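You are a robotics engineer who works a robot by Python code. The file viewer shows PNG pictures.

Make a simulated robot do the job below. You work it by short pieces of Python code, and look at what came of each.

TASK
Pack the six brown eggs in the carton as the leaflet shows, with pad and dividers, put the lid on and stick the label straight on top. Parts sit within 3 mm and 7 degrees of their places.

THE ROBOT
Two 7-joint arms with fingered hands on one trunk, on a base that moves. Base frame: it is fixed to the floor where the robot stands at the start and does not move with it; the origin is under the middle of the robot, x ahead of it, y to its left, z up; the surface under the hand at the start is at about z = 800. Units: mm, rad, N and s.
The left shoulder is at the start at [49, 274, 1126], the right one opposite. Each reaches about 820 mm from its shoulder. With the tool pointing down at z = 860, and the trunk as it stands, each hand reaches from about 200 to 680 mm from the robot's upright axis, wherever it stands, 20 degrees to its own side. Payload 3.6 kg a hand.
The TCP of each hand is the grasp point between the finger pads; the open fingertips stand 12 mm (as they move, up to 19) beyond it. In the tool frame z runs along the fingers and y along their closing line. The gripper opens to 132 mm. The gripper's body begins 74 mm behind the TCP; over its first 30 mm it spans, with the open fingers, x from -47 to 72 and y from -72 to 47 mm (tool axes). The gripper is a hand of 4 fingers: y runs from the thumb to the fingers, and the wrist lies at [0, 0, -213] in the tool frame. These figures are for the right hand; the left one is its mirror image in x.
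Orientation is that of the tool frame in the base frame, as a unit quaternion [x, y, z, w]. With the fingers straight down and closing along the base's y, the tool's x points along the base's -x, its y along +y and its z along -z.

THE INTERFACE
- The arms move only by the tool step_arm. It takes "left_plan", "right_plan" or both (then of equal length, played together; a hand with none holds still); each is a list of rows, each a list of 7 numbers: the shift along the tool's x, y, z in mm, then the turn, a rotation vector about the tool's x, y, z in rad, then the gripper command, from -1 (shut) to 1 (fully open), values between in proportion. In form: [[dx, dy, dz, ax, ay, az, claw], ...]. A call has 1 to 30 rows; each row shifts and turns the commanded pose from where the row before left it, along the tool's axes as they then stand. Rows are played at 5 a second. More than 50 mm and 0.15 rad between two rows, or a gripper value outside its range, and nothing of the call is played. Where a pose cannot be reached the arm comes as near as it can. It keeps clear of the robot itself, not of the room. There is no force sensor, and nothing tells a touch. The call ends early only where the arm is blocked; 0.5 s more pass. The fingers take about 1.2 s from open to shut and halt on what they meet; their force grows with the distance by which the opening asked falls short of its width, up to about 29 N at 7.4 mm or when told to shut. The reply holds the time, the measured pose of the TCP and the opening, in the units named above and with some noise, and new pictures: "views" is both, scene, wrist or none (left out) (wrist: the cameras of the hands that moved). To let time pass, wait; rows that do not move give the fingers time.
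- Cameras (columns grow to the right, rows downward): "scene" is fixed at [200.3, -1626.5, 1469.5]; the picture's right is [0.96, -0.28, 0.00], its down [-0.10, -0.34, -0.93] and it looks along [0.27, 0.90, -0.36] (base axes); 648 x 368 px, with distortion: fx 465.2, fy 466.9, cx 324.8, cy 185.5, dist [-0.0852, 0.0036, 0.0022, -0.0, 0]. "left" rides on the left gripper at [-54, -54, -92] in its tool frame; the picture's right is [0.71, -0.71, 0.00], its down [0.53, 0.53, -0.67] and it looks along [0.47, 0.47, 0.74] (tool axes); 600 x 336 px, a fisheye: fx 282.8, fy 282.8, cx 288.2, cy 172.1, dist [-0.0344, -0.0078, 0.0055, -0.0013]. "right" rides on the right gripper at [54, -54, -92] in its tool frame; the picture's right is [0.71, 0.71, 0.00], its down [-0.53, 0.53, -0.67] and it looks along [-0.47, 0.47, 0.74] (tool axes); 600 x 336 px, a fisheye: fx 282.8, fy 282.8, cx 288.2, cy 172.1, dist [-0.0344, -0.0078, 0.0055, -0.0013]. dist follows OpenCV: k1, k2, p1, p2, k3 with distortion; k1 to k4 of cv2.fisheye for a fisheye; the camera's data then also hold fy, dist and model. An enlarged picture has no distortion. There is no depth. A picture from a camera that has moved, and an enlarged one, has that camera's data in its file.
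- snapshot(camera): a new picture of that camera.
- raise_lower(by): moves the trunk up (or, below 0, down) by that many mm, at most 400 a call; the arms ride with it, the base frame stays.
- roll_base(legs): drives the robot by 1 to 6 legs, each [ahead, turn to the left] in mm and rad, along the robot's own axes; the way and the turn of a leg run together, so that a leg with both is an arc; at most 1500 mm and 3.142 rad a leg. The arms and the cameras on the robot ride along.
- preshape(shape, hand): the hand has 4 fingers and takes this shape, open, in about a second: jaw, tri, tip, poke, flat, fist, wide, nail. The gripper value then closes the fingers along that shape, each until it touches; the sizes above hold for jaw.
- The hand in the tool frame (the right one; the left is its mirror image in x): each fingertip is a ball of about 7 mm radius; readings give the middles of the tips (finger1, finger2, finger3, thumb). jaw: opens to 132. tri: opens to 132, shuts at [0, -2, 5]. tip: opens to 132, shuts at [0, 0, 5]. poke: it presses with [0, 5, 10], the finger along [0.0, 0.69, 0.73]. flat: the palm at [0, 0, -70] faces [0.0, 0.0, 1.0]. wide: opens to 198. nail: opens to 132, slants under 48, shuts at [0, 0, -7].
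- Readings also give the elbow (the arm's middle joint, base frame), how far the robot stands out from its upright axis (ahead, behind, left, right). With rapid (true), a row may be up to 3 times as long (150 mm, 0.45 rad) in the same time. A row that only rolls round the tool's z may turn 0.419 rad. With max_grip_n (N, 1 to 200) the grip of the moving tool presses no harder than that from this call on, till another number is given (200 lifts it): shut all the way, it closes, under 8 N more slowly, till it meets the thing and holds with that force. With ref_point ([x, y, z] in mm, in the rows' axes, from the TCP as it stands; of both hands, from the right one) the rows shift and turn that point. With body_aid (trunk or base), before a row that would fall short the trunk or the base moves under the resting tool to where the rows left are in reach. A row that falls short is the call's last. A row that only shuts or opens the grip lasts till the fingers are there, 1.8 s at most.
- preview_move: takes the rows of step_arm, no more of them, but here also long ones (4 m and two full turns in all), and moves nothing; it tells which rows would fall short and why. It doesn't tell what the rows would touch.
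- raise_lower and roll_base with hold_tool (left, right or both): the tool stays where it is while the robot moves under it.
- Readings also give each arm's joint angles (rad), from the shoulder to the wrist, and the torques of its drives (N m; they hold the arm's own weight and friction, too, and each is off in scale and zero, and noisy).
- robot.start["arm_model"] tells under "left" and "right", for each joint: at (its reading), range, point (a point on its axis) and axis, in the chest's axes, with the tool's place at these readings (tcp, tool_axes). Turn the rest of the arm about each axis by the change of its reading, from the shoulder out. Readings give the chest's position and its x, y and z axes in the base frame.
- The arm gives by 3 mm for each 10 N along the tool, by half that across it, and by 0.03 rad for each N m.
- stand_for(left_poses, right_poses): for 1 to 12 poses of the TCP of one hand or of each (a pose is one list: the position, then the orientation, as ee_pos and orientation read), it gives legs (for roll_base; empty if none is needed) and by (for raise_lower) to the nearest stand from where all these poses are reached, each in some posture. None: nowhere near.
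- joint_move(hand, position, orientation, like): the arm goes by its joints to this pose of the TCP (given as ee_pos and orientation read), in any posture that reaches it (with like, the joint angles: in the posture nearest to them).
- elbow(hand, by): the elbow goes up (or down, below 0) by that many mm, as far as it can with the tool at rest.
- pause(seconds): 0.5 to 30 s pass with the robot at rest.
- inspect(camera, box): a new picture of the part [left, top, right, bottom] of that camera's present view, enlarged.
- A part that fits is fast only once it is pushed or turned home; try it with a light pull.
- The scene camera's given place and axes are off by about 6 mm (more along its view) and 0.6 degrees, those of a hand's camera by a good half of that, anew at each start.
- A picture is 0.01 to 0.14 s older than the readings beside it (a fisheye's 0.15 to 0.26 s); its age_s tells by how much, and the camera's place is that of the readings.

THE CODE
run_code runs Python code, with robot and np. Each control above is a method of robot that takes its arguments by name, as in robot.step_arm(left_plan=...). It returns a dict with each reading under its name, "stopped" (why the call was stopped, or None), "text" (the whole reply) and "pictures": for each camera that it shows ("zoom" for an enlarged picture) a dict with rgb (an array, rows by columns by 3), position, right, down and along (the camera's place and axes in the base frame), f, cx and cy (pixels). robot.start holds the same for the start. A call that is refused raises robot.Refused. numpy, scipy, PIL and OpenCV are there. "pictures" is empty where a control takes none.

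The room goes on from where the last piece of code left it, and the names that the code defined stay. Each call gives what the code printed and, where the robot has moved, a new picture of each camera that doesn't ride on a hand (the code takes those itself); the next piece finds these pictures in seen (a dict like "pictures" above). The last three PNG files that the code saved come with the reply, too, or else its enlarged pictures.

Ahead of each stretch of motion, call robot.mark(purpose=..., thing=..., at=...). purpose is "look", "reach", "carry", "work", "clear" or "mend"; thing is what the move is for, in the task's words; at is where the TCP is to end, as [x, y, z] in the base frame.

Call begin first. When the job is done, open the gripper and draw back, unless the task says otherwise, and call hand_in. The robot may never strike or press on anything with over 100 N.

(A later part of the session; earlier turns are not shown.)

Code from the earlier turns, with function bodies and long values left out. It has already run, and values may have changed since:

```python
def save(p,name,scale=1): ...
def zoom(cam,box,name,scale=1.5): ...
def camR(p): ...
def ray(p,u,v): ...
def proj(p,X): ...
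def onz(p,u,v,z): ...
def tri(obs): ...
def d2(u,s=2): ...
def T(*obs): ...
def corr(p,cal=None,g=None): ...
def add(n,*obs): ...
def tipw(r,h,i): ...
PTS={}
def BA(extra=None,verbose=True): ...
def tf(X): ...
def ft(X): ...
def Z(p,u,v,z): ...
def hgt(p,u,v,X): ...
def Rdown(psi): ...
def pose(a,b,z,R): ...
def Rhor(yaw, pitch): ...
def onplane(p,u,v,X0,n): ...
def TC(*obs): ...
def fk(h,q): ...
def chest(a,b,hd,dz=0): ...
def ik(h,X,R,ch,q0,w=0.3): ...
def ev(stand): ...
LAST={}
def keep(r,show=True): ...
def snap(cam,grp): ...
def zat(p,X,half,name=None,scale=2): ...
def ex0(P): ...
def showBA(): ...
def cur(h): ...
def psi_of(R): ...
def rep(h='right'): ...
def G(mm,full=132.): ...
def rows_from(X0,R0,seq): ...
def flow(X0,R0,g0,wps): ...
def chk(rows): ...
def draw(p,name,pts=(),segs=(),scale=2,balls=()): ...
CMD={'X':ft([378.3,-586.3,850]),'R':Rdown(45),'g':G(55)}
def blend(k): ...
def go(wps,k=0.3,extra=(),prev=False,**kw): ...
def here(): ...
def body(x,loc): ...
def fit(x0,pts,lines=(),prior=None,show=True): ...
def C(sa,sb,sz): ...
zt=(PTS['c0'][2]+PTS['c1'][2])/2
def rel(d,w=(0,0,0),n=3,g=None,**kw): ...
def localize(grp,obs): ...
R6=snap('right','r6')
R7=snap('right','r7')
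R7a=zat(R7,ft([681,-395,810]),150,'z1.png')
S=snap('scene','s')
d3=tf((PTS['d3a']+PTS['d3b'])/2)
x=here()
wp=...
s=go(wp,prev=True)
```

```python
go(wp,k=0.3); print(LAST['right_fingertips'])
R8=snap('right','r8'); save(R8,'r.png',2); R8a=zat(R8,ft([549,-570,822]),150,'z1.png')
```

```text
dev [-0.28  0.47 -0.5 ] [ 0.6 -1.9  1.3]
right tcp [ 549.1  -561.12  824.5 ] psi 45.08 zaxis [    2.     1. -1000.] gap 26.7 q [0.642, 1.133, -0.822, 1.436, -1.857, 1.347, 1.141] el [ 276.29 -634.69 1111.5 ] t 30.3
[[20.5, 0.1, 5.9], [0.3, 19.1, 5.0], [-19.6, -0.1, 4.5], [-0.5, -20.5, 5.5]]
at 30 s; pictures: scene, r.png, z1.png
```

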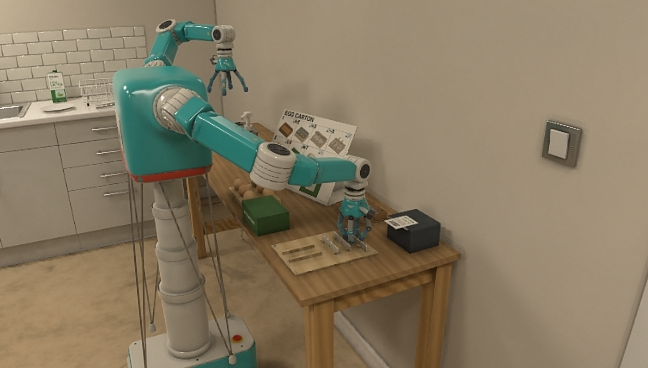

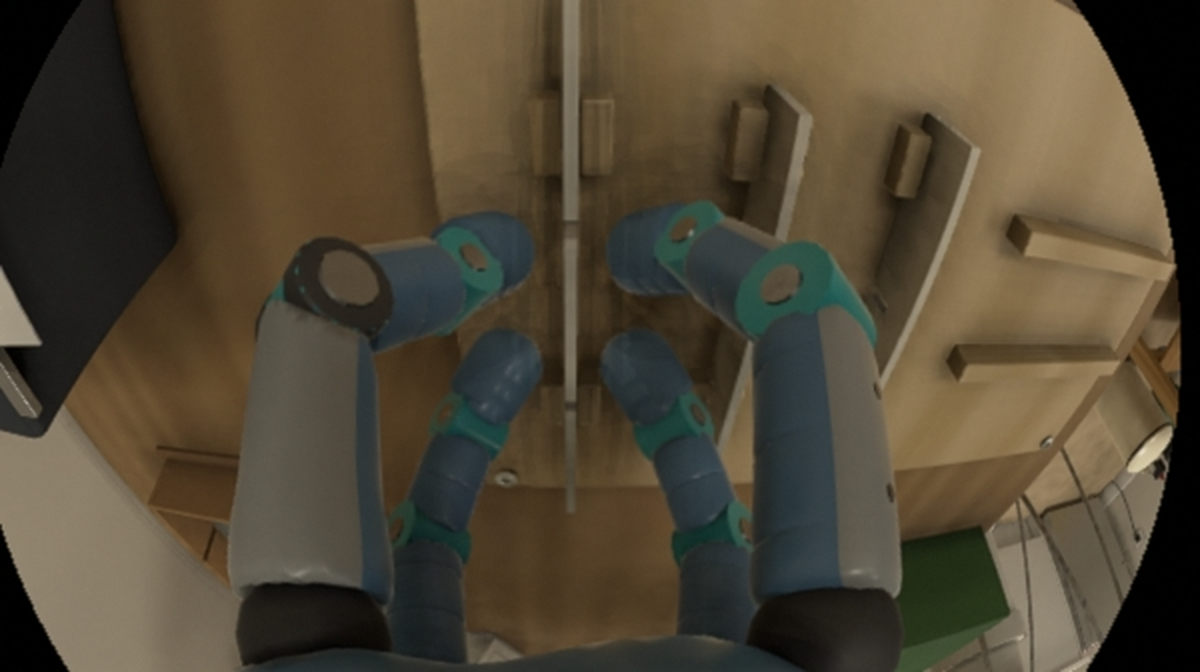

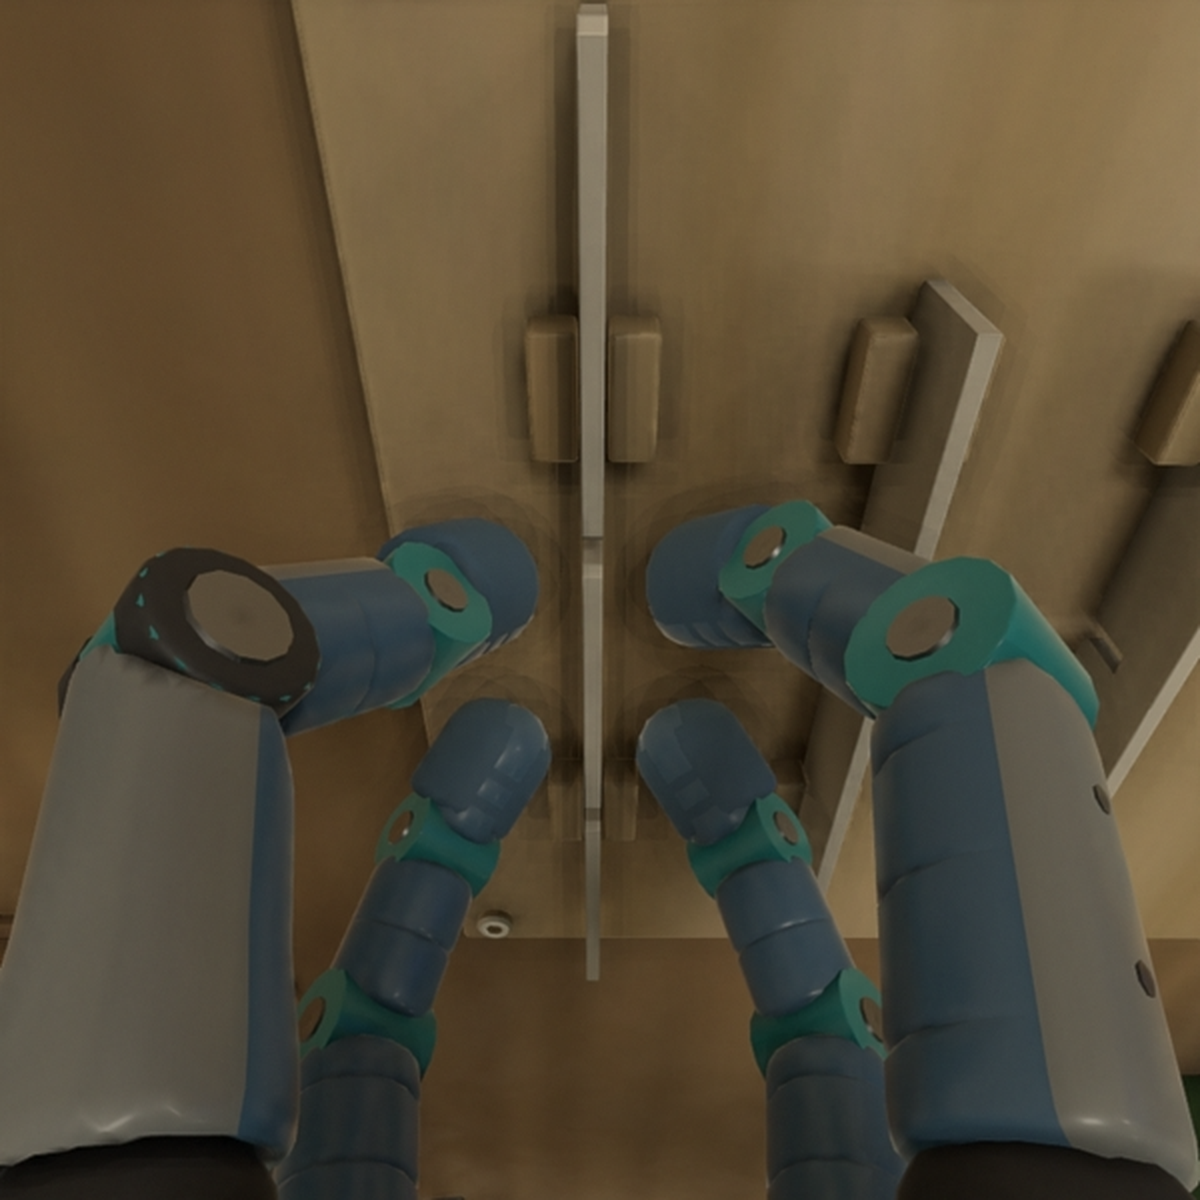

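```python
add('scr2',(R8a,493,927)); add('d2a',(R8a,993,334)); add('d3b',(R8a,593,980))
go([],extra=[-1],k=0,max_grip_n=8); print(LAST['right_fingertips'])
R9=snap('right','r9'); R9a=zat(R9,ft([549,-570,822]),150,'z1.png')
S=snap('scene','s'); S13=zat(S,ft([549,-561,830]),20,'z3.png')
```

```text
dev [-0.58 -0.11 -0.45] [ 0.4 -1.3  0.9]
right tcp [ 548.72 -561.56  824.4 ] psi 45.08 zaxis [    2.     1. -1000.] gap 4.7 q [0.641, 1.134, -0.82, 1.438, -1.857, 1.346, 1.141] el [ 276.07 -633.63 1110.8 ] t 32.0
[[8.6, 0.0, 4.7], [0.7, 8.1, 5.4], [-7.2, 0.0, 5.1], [-0.2, -8.3, 3.4]]
at 32 s; pictures: scene, z1.png, z3.png
```

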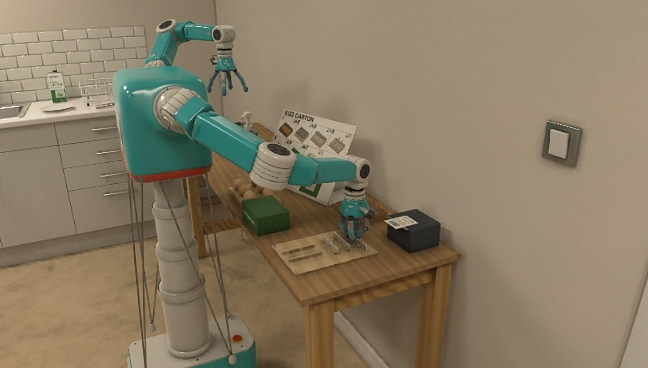

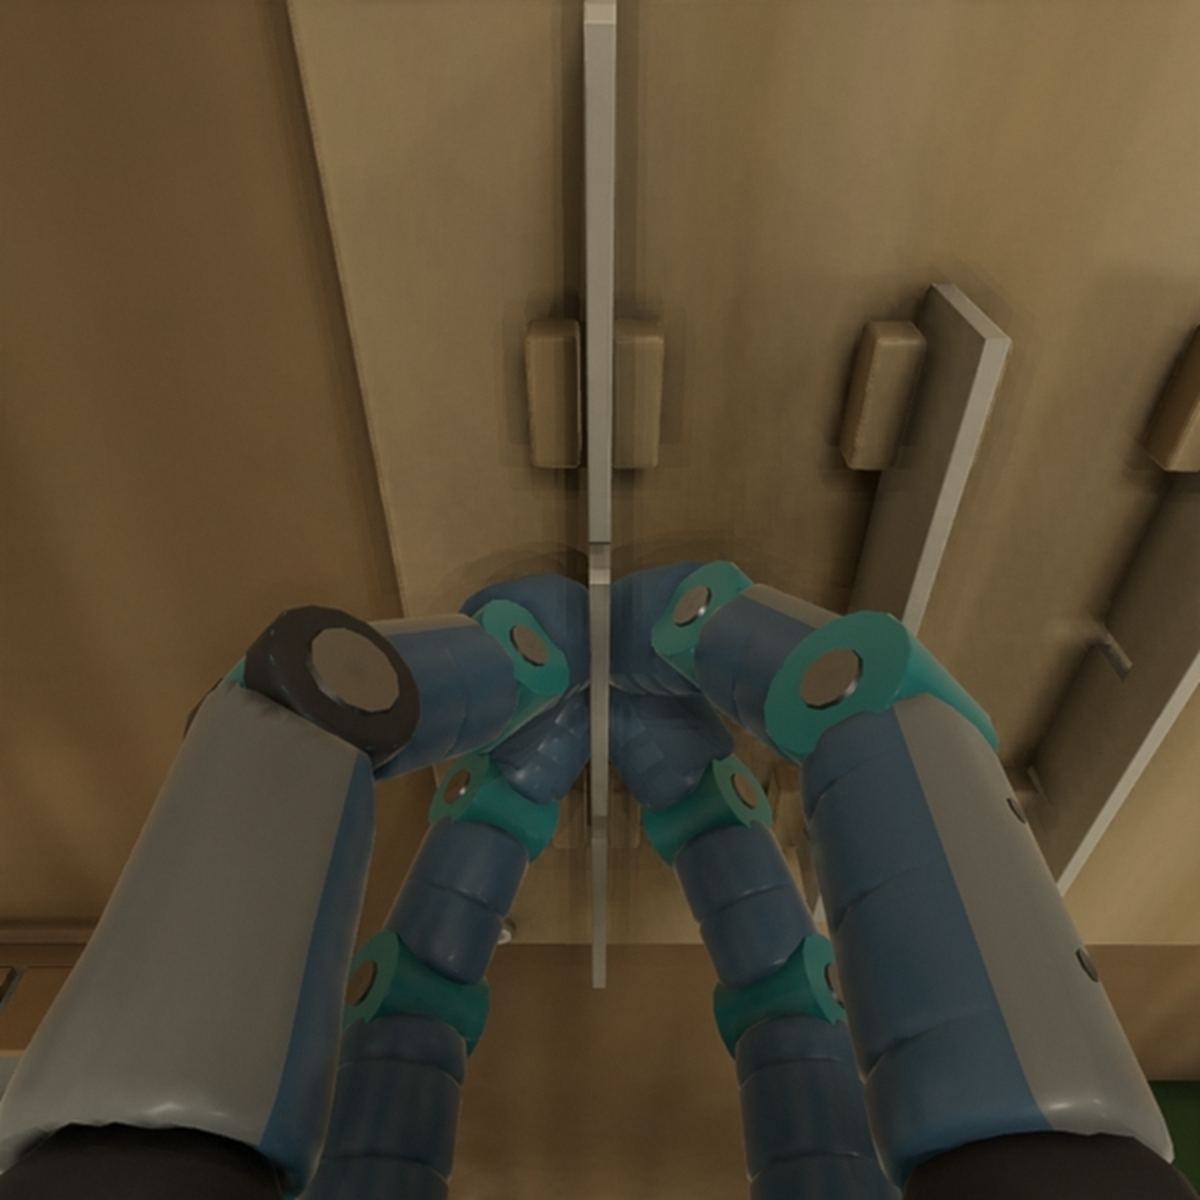

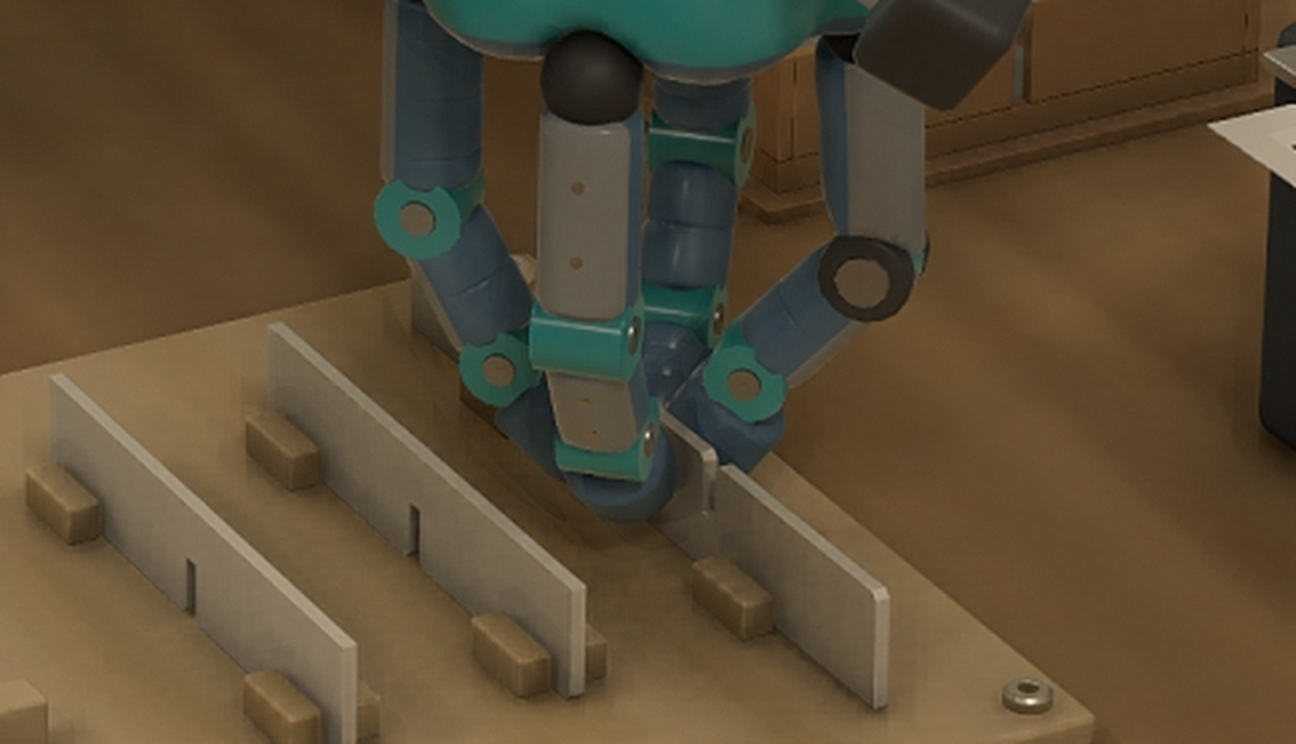

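```python
robot.mark(purpose='carry',thing='long divider',at=[float(v) for v in ft([682,-391.6,827.5])])
x=here()
wp=[([x[0],x[1],845],Rdown(45),-1,4),([570,-535,870],Rdown(45),-1,4),([672,-404,868],Rdown(45),-1,7),([681.9,-391.6,850],Rdown(45),-1,5)]
go(wp,k=0); print(LAST['right_fingertips'])
RA=snap('right','rA'); RAa=zat(RA,ft([682,-410,845]),150,'z1.png')
RAb=zat(RA,ft([682,-319,832]),28,'z2.png')
S=snap('scene','s'); S14=zat(S,ft([682,-392,835]),20,'z3.png')
```

```text
dev [ 0.62 -1.04 -0.2 ] [ 0.6 -1.9  4. ]
right tcp [ 682.52 -392.64  849.8 ] psi 45.23 zaxis [    2.     1. -1000.] gap 4.7 q [1.079, 0.597, -0.948, 0.869, -1.951, 1.45, 1.185] el [ 407.46 -479.62 1108.6 ] t 36.5
[[8.6, 0.0, 4.7], [0.7, 8.1, 5.4], [-7.2, 0.0, 5.1], [-0.2, -8.3, 3.4]]
at 37 s; pictures: scene, z1.png, z2.png, z3.png
```

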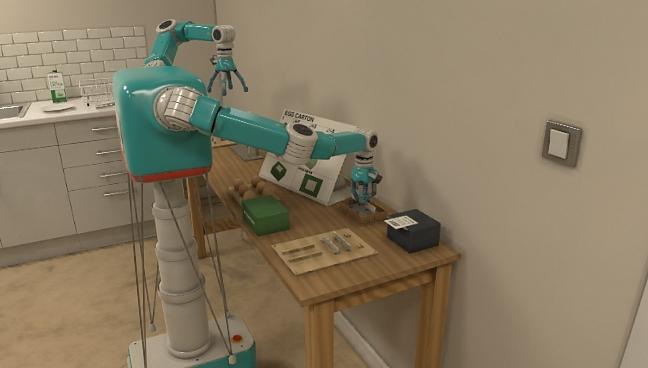

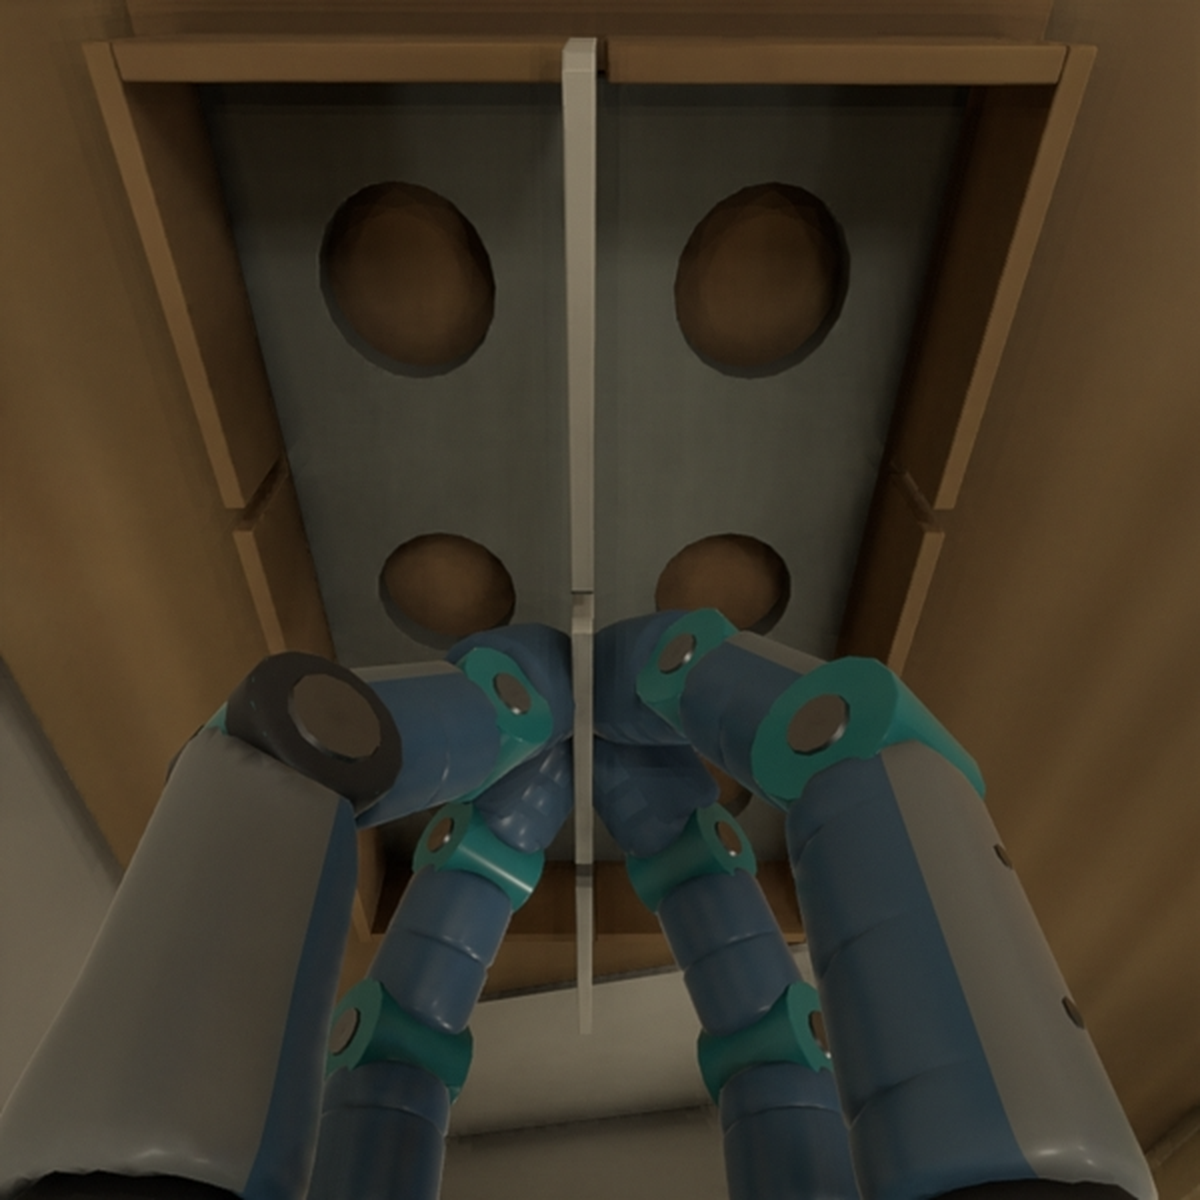

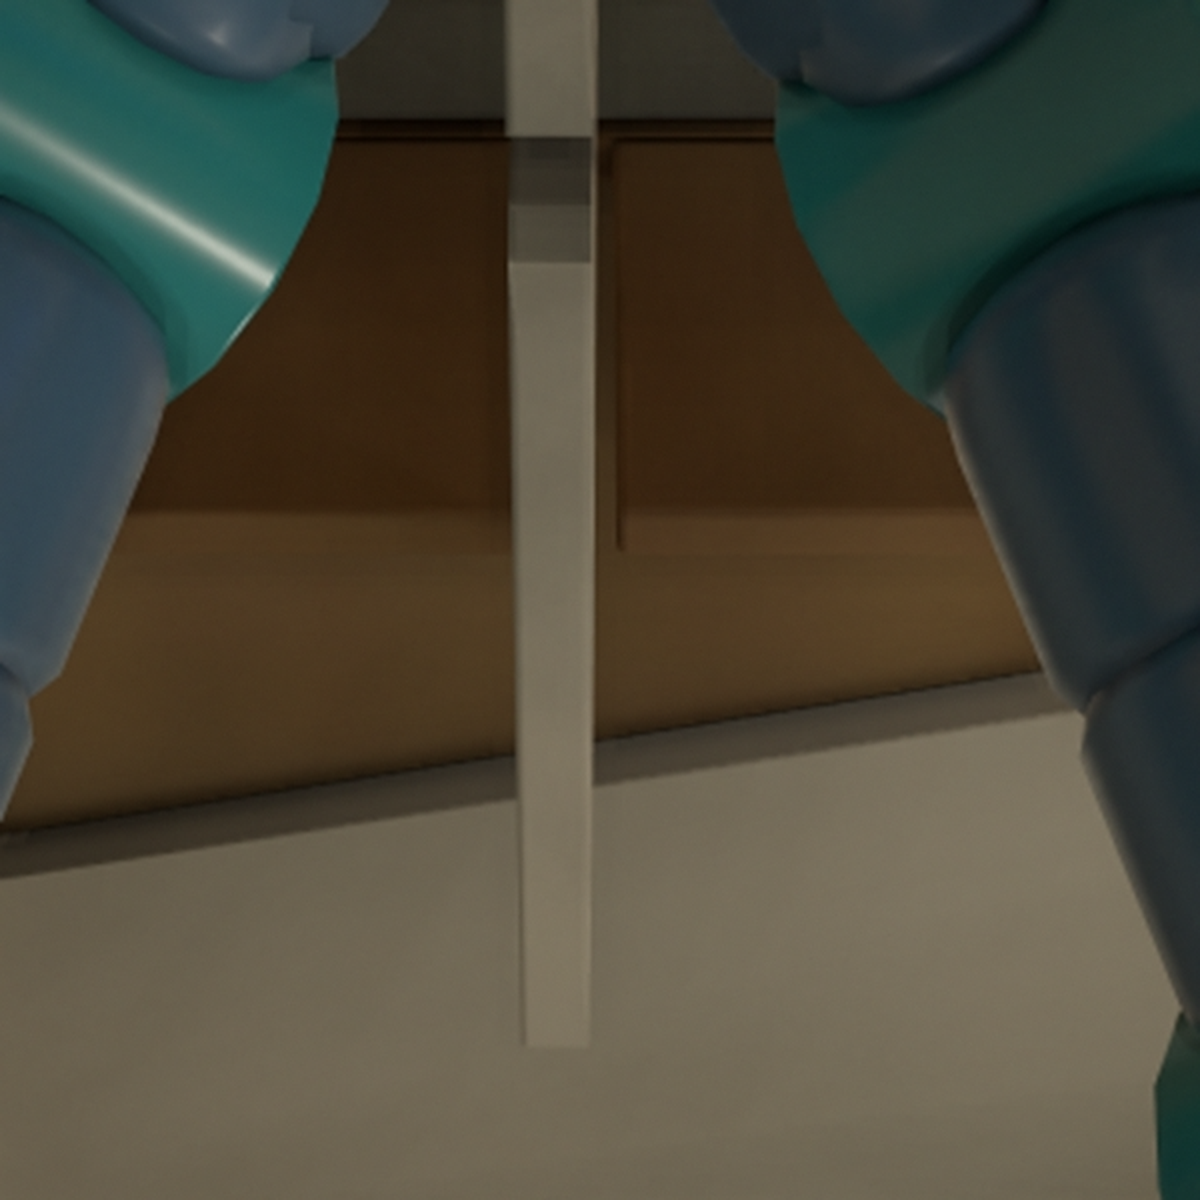

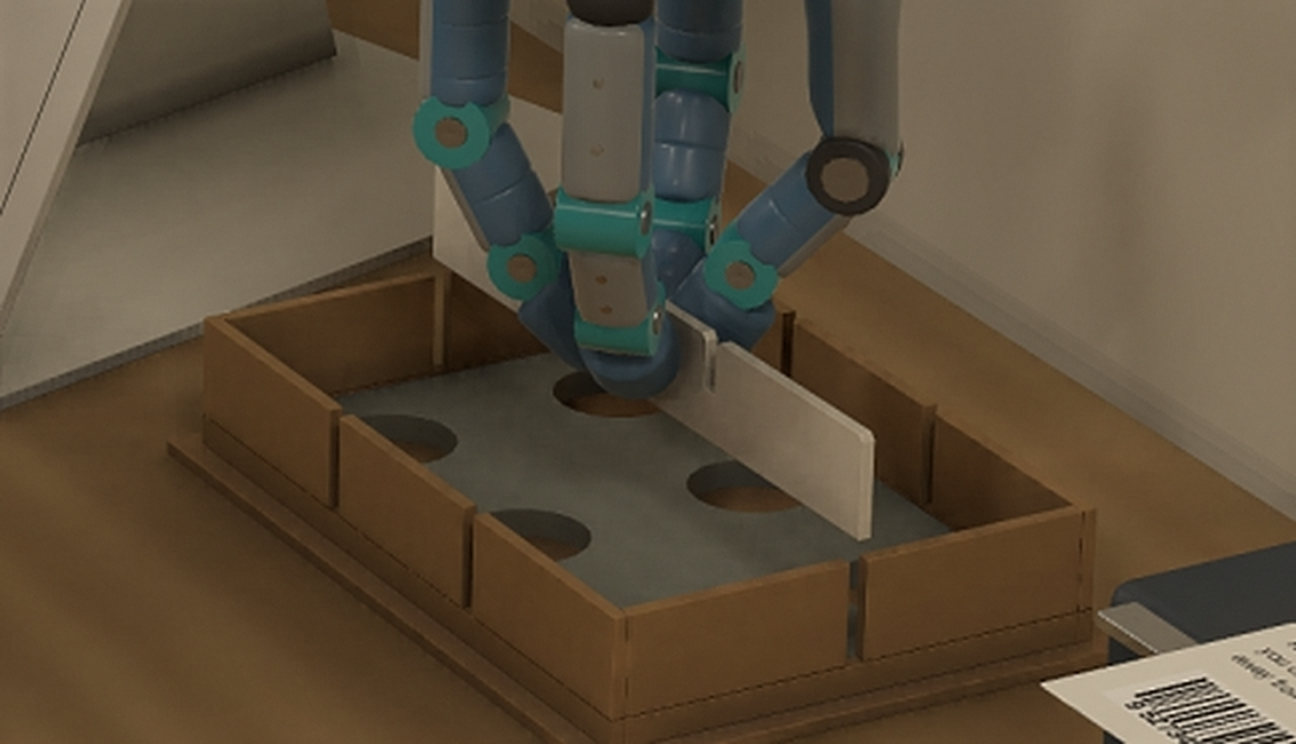

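```python
def zbox(p,box,name=None,scale=2):
    z=robot.inspect(camera=p['cam'],box=box)['pictures']['zoom']; z['cam']=p['cam']; z['grp']=p['grp']
    if name: save(z,name,scale)
    return z
print(proj(corr(RA),ft([682,-465,830])))
try:
    RAc=zbox(RA,[256,-50,316,0],'z1.png'); print(RAc['f'],RAc['cx'],RAc['cy'])
except Exception as e:
    print(e); RAc=zbox(RA,[250,0,320,4],'z1.png'); print(RAc['f'],RAc['cx'],RAc['cy'])
```

```text
[[291.35 -23.4 ]]
-50 is not a number from 0 to 336
2063.5 327.7 1737.1
at 37 s; pictures: z1.png
```

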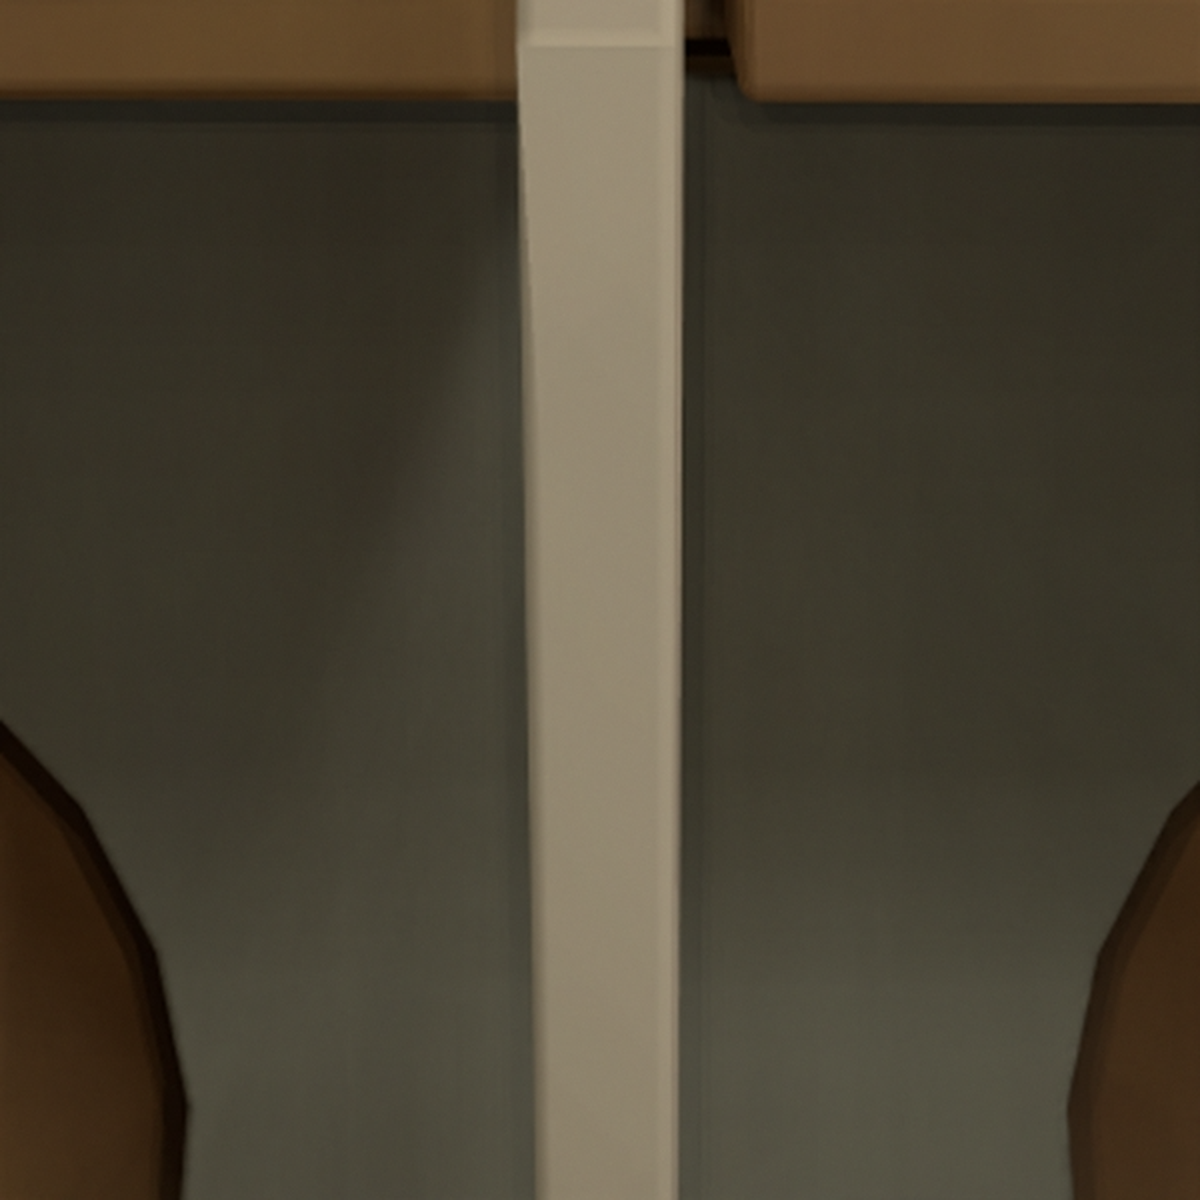

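```python
localize('rA',[(RAa,1097,46,PTS['c0']),(RAa,82,43,PTS['c1']),(RAb,622,548,ft([680.35,-317.6,zt]))])
print('near slot right',tf(Z(RAc,741,100,zt)),'far slot right',tf(Z(RAb,622,512,zt)),tf(Z(RAb,622,548,zt)))
print('side slots',[tf(Z(RAa,u,v,zt)) for u,v in [(227,508),(245,508),(232,531),(251,531),(934,509),(952,509),(926,532),(946,532)]])
def D(sa,sb,sz,db=0): return lambda x:[sa*x[6]/2,sb*(x[7]/2-db),-sz*x[8]]
xd=fit([682.8,-392,850.5,0,0,0,2.8,148.6,19.5],
 [(RAc,519,46,D(1,-1,0,1.5)),(RAc,684,46,D(-1,-1,0,1.5)),(RAa,570,38,D(1,-1,1)),(RAa,597,38,D(-1,-1,1)),(RAb,525,1046,D(1,1,0,1.5)),(RAb,590,1046,D(-1,1,0,1.5)),(S14,862,541,D(-1,-1,1)),(S14,434,259,D(-1,1,1)),(S14,862,431,D(-1,-1,0,1.5)),
  (RAb,508,262,lambda x:[x[6]/2,24.25+1.7+1.5,0]),(RAb,593,262,lambda x:[-x[6]/2,24.25+1.7+1.5,0])],
 [(RAc,537,1198,D(1,-1,0),D(1,1,0)),(RAc,679,1198,D(-1,-1,0),D(-1,1,0))],
 prior=lambda x:[(x[7]-148.6)/.5,(x[8]-19.5)/.4,x[4]/30])
print([tf(body(xd,D(0,b,s)(xd))) for b in (-1,1) for s in (0,1)])
```

```text
loc [-0.72 -0.14 -0.49 -2.04  0.47 -2.74] [ 1.3  0.9  0.1 -0.2 -0.2 -0.3]
near slot right [ 680.56 -463.11  828.08] far slot right [ 680.34 -320.    828.08] [ 680.32 -317.55  828.08]
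side slots [array([ 732.15, -417.62,  828.08]), array([ 729.67, -417.62,  828.08]), array([ 732.44, -414.21,  828.08]), array([ 729.78, -414.21,  828.08]), array([ 634.81, -417.71,  828.08]), array([ 632.33, -417.72,  828.08]), array([ 634.97, -414.29,  828.08]), array([ 632.16, -414.29,  828.08])]
fit [ 683.09 -392.29  851.82   -5.14   10.22    1.74    2.6   148.83   19.84] 
 res [ 0.2 -0.  -0.3  0.2 -0.3 -1.1  0.  -1.1 -2.2 -0.4  0.6 -0.1 -2.1  0.1  1.1 -2.2 -2.   1.8  0.   0.1  1.   0.4  0.3 -0.6  0.5  0.8  0.3] 
 sd [0.03 0.26 0.19 2.47 6.55 0.43 0.04 0.52 0.35]
[array([ 683.23, -466.7 ,  852.2 ]), array([ 683.02, -466.8 ,  832.37]), array([ 682.96, -317.88,  851.44]), array([ 682.76, -317.98,  831.6 ])]
at 37 s; pictures: none, as the robot has not moved
```

```python
rel([-0.9,0.65,-2.8],[5,-6,-0.7],n=3,k=0)
RB=snap('right','rB'); RBa=zat(RB,ft([682,-410,845]),150,'z1.png'); RBc=zbox(RB,[240,0,330,4],'z3.png')
RBb=zat(RB,ft([682,-319,832]),28,'z2.png')
```

```text
dev [2.26 0.21 0.6 ] [ 2.5  2.1 -2.4]
right tcp [ 683.26 -390.74  847.8 ] psi 44.82 zaxis [    4.     8. -1000.] gap 5.2 q [1.072, 0.599, -0.946, 0.873, -1.951, 1.443, 1.194] el [ 411.45 -480.01 1108.3 ] t 37.7
at 38 s; pictures: scene, z1.png, z3.png, z2.png
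```

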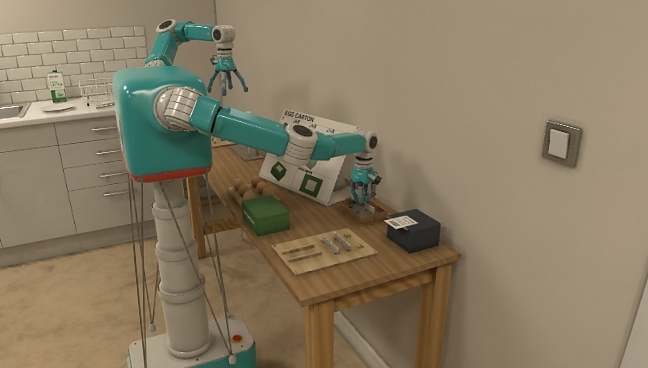

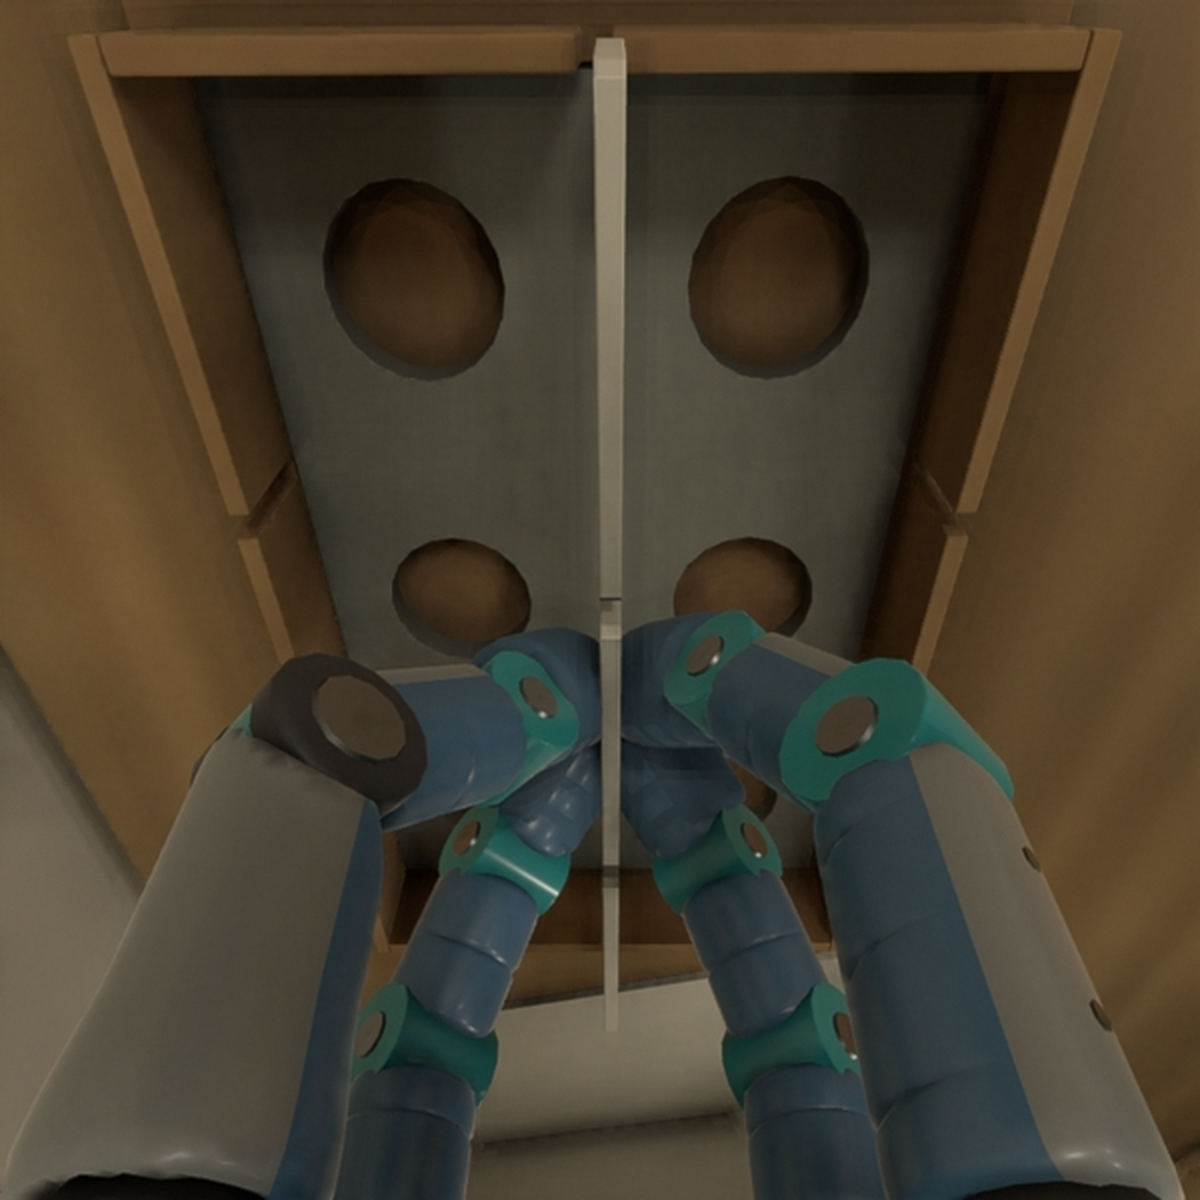

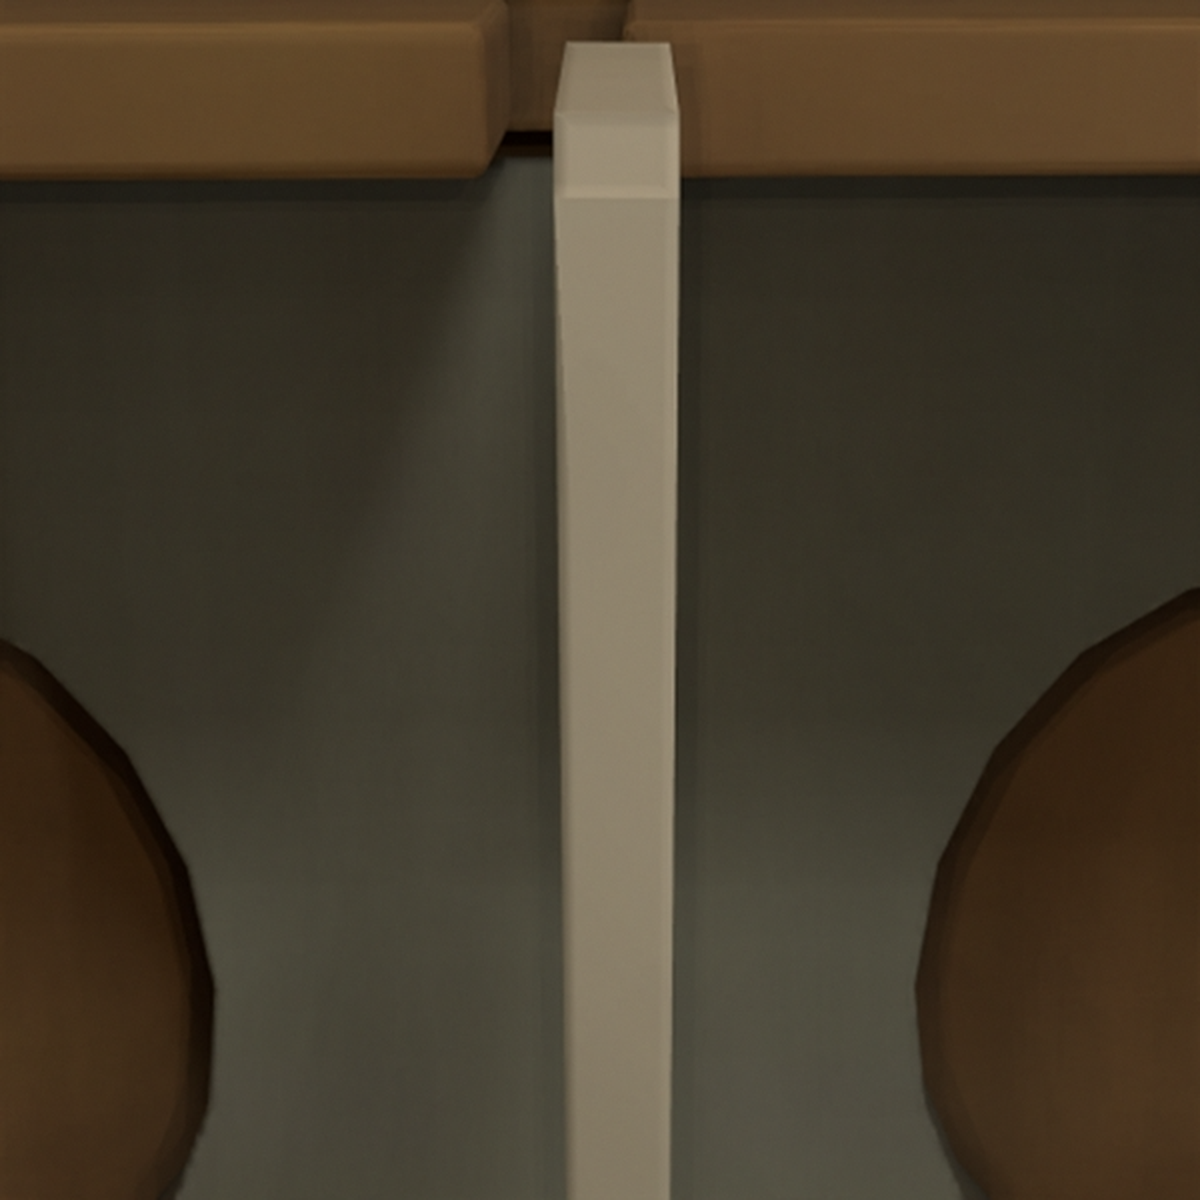

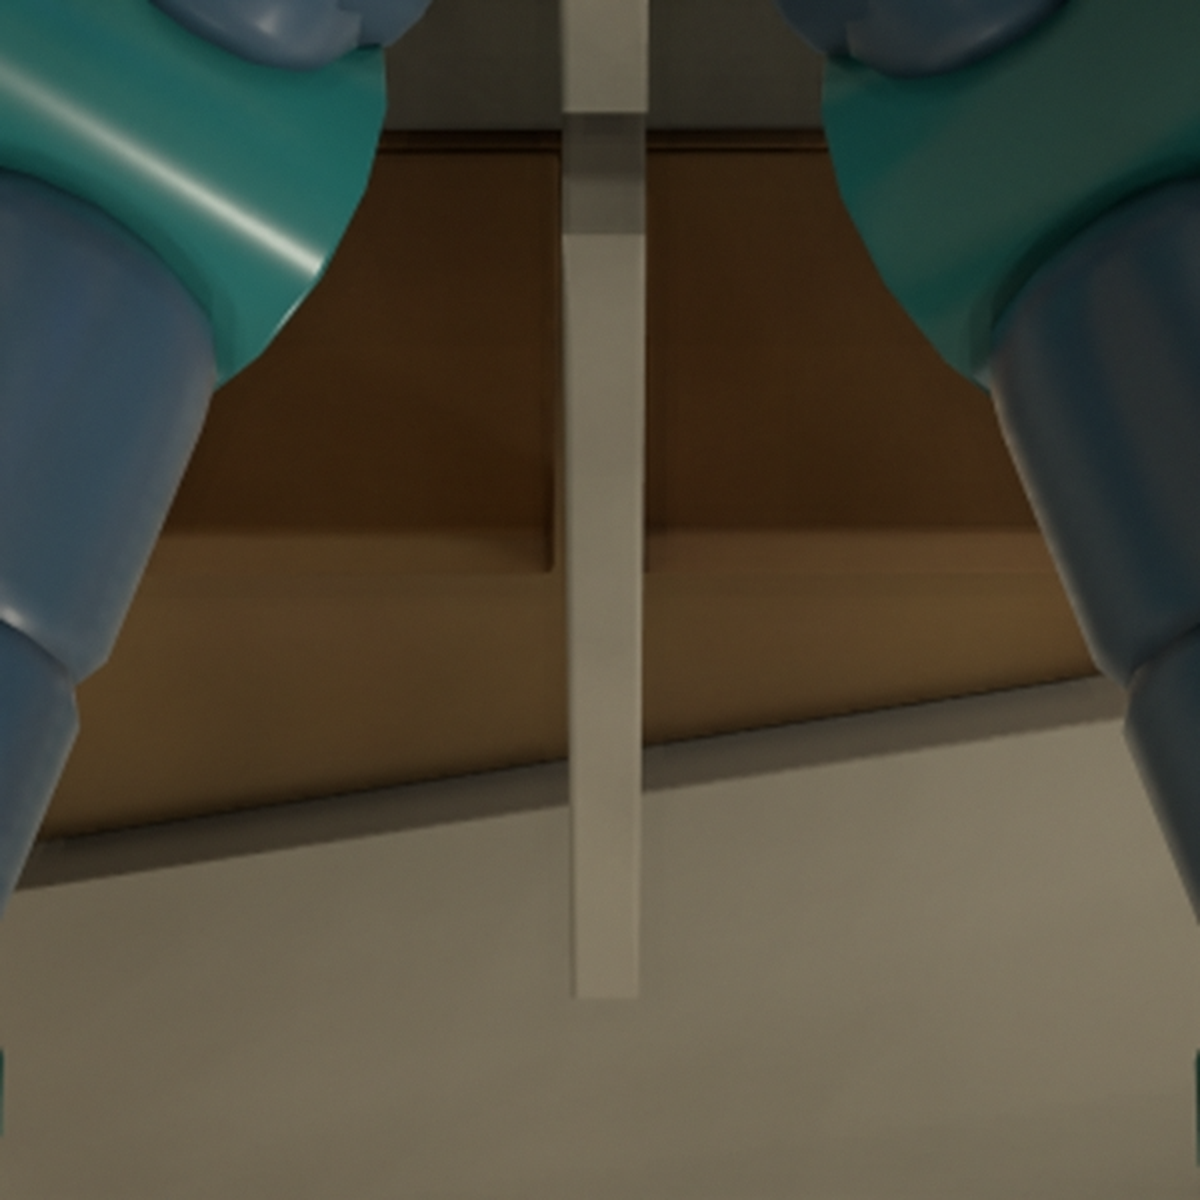

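```python
rel([0.7,0,0],[0,0,5],n=2,k=0)
RC=snap('right','rC'); RCc=zbox(RC,[240,0,330,4],'z3.png'); RCb=zat(RC,ft([682,-319,832]),28,'z2.png')
```

```text
dev [ 0.65 -0.95  0.1 ] [-0.   3.4  1.5]
right tcp [ 682.35 -391.9   847.3 ] psi 45.33 zaxis [    3.     5. -1000.] gap 5.3 q [1.075, 0.595, -0.946, 0.864, -1.95, 1.443, 1.18] el [ 405.15 -476.57 1108.  ] t 38.3
at 38 s; pictures: scene, z3.png, z2.png
```

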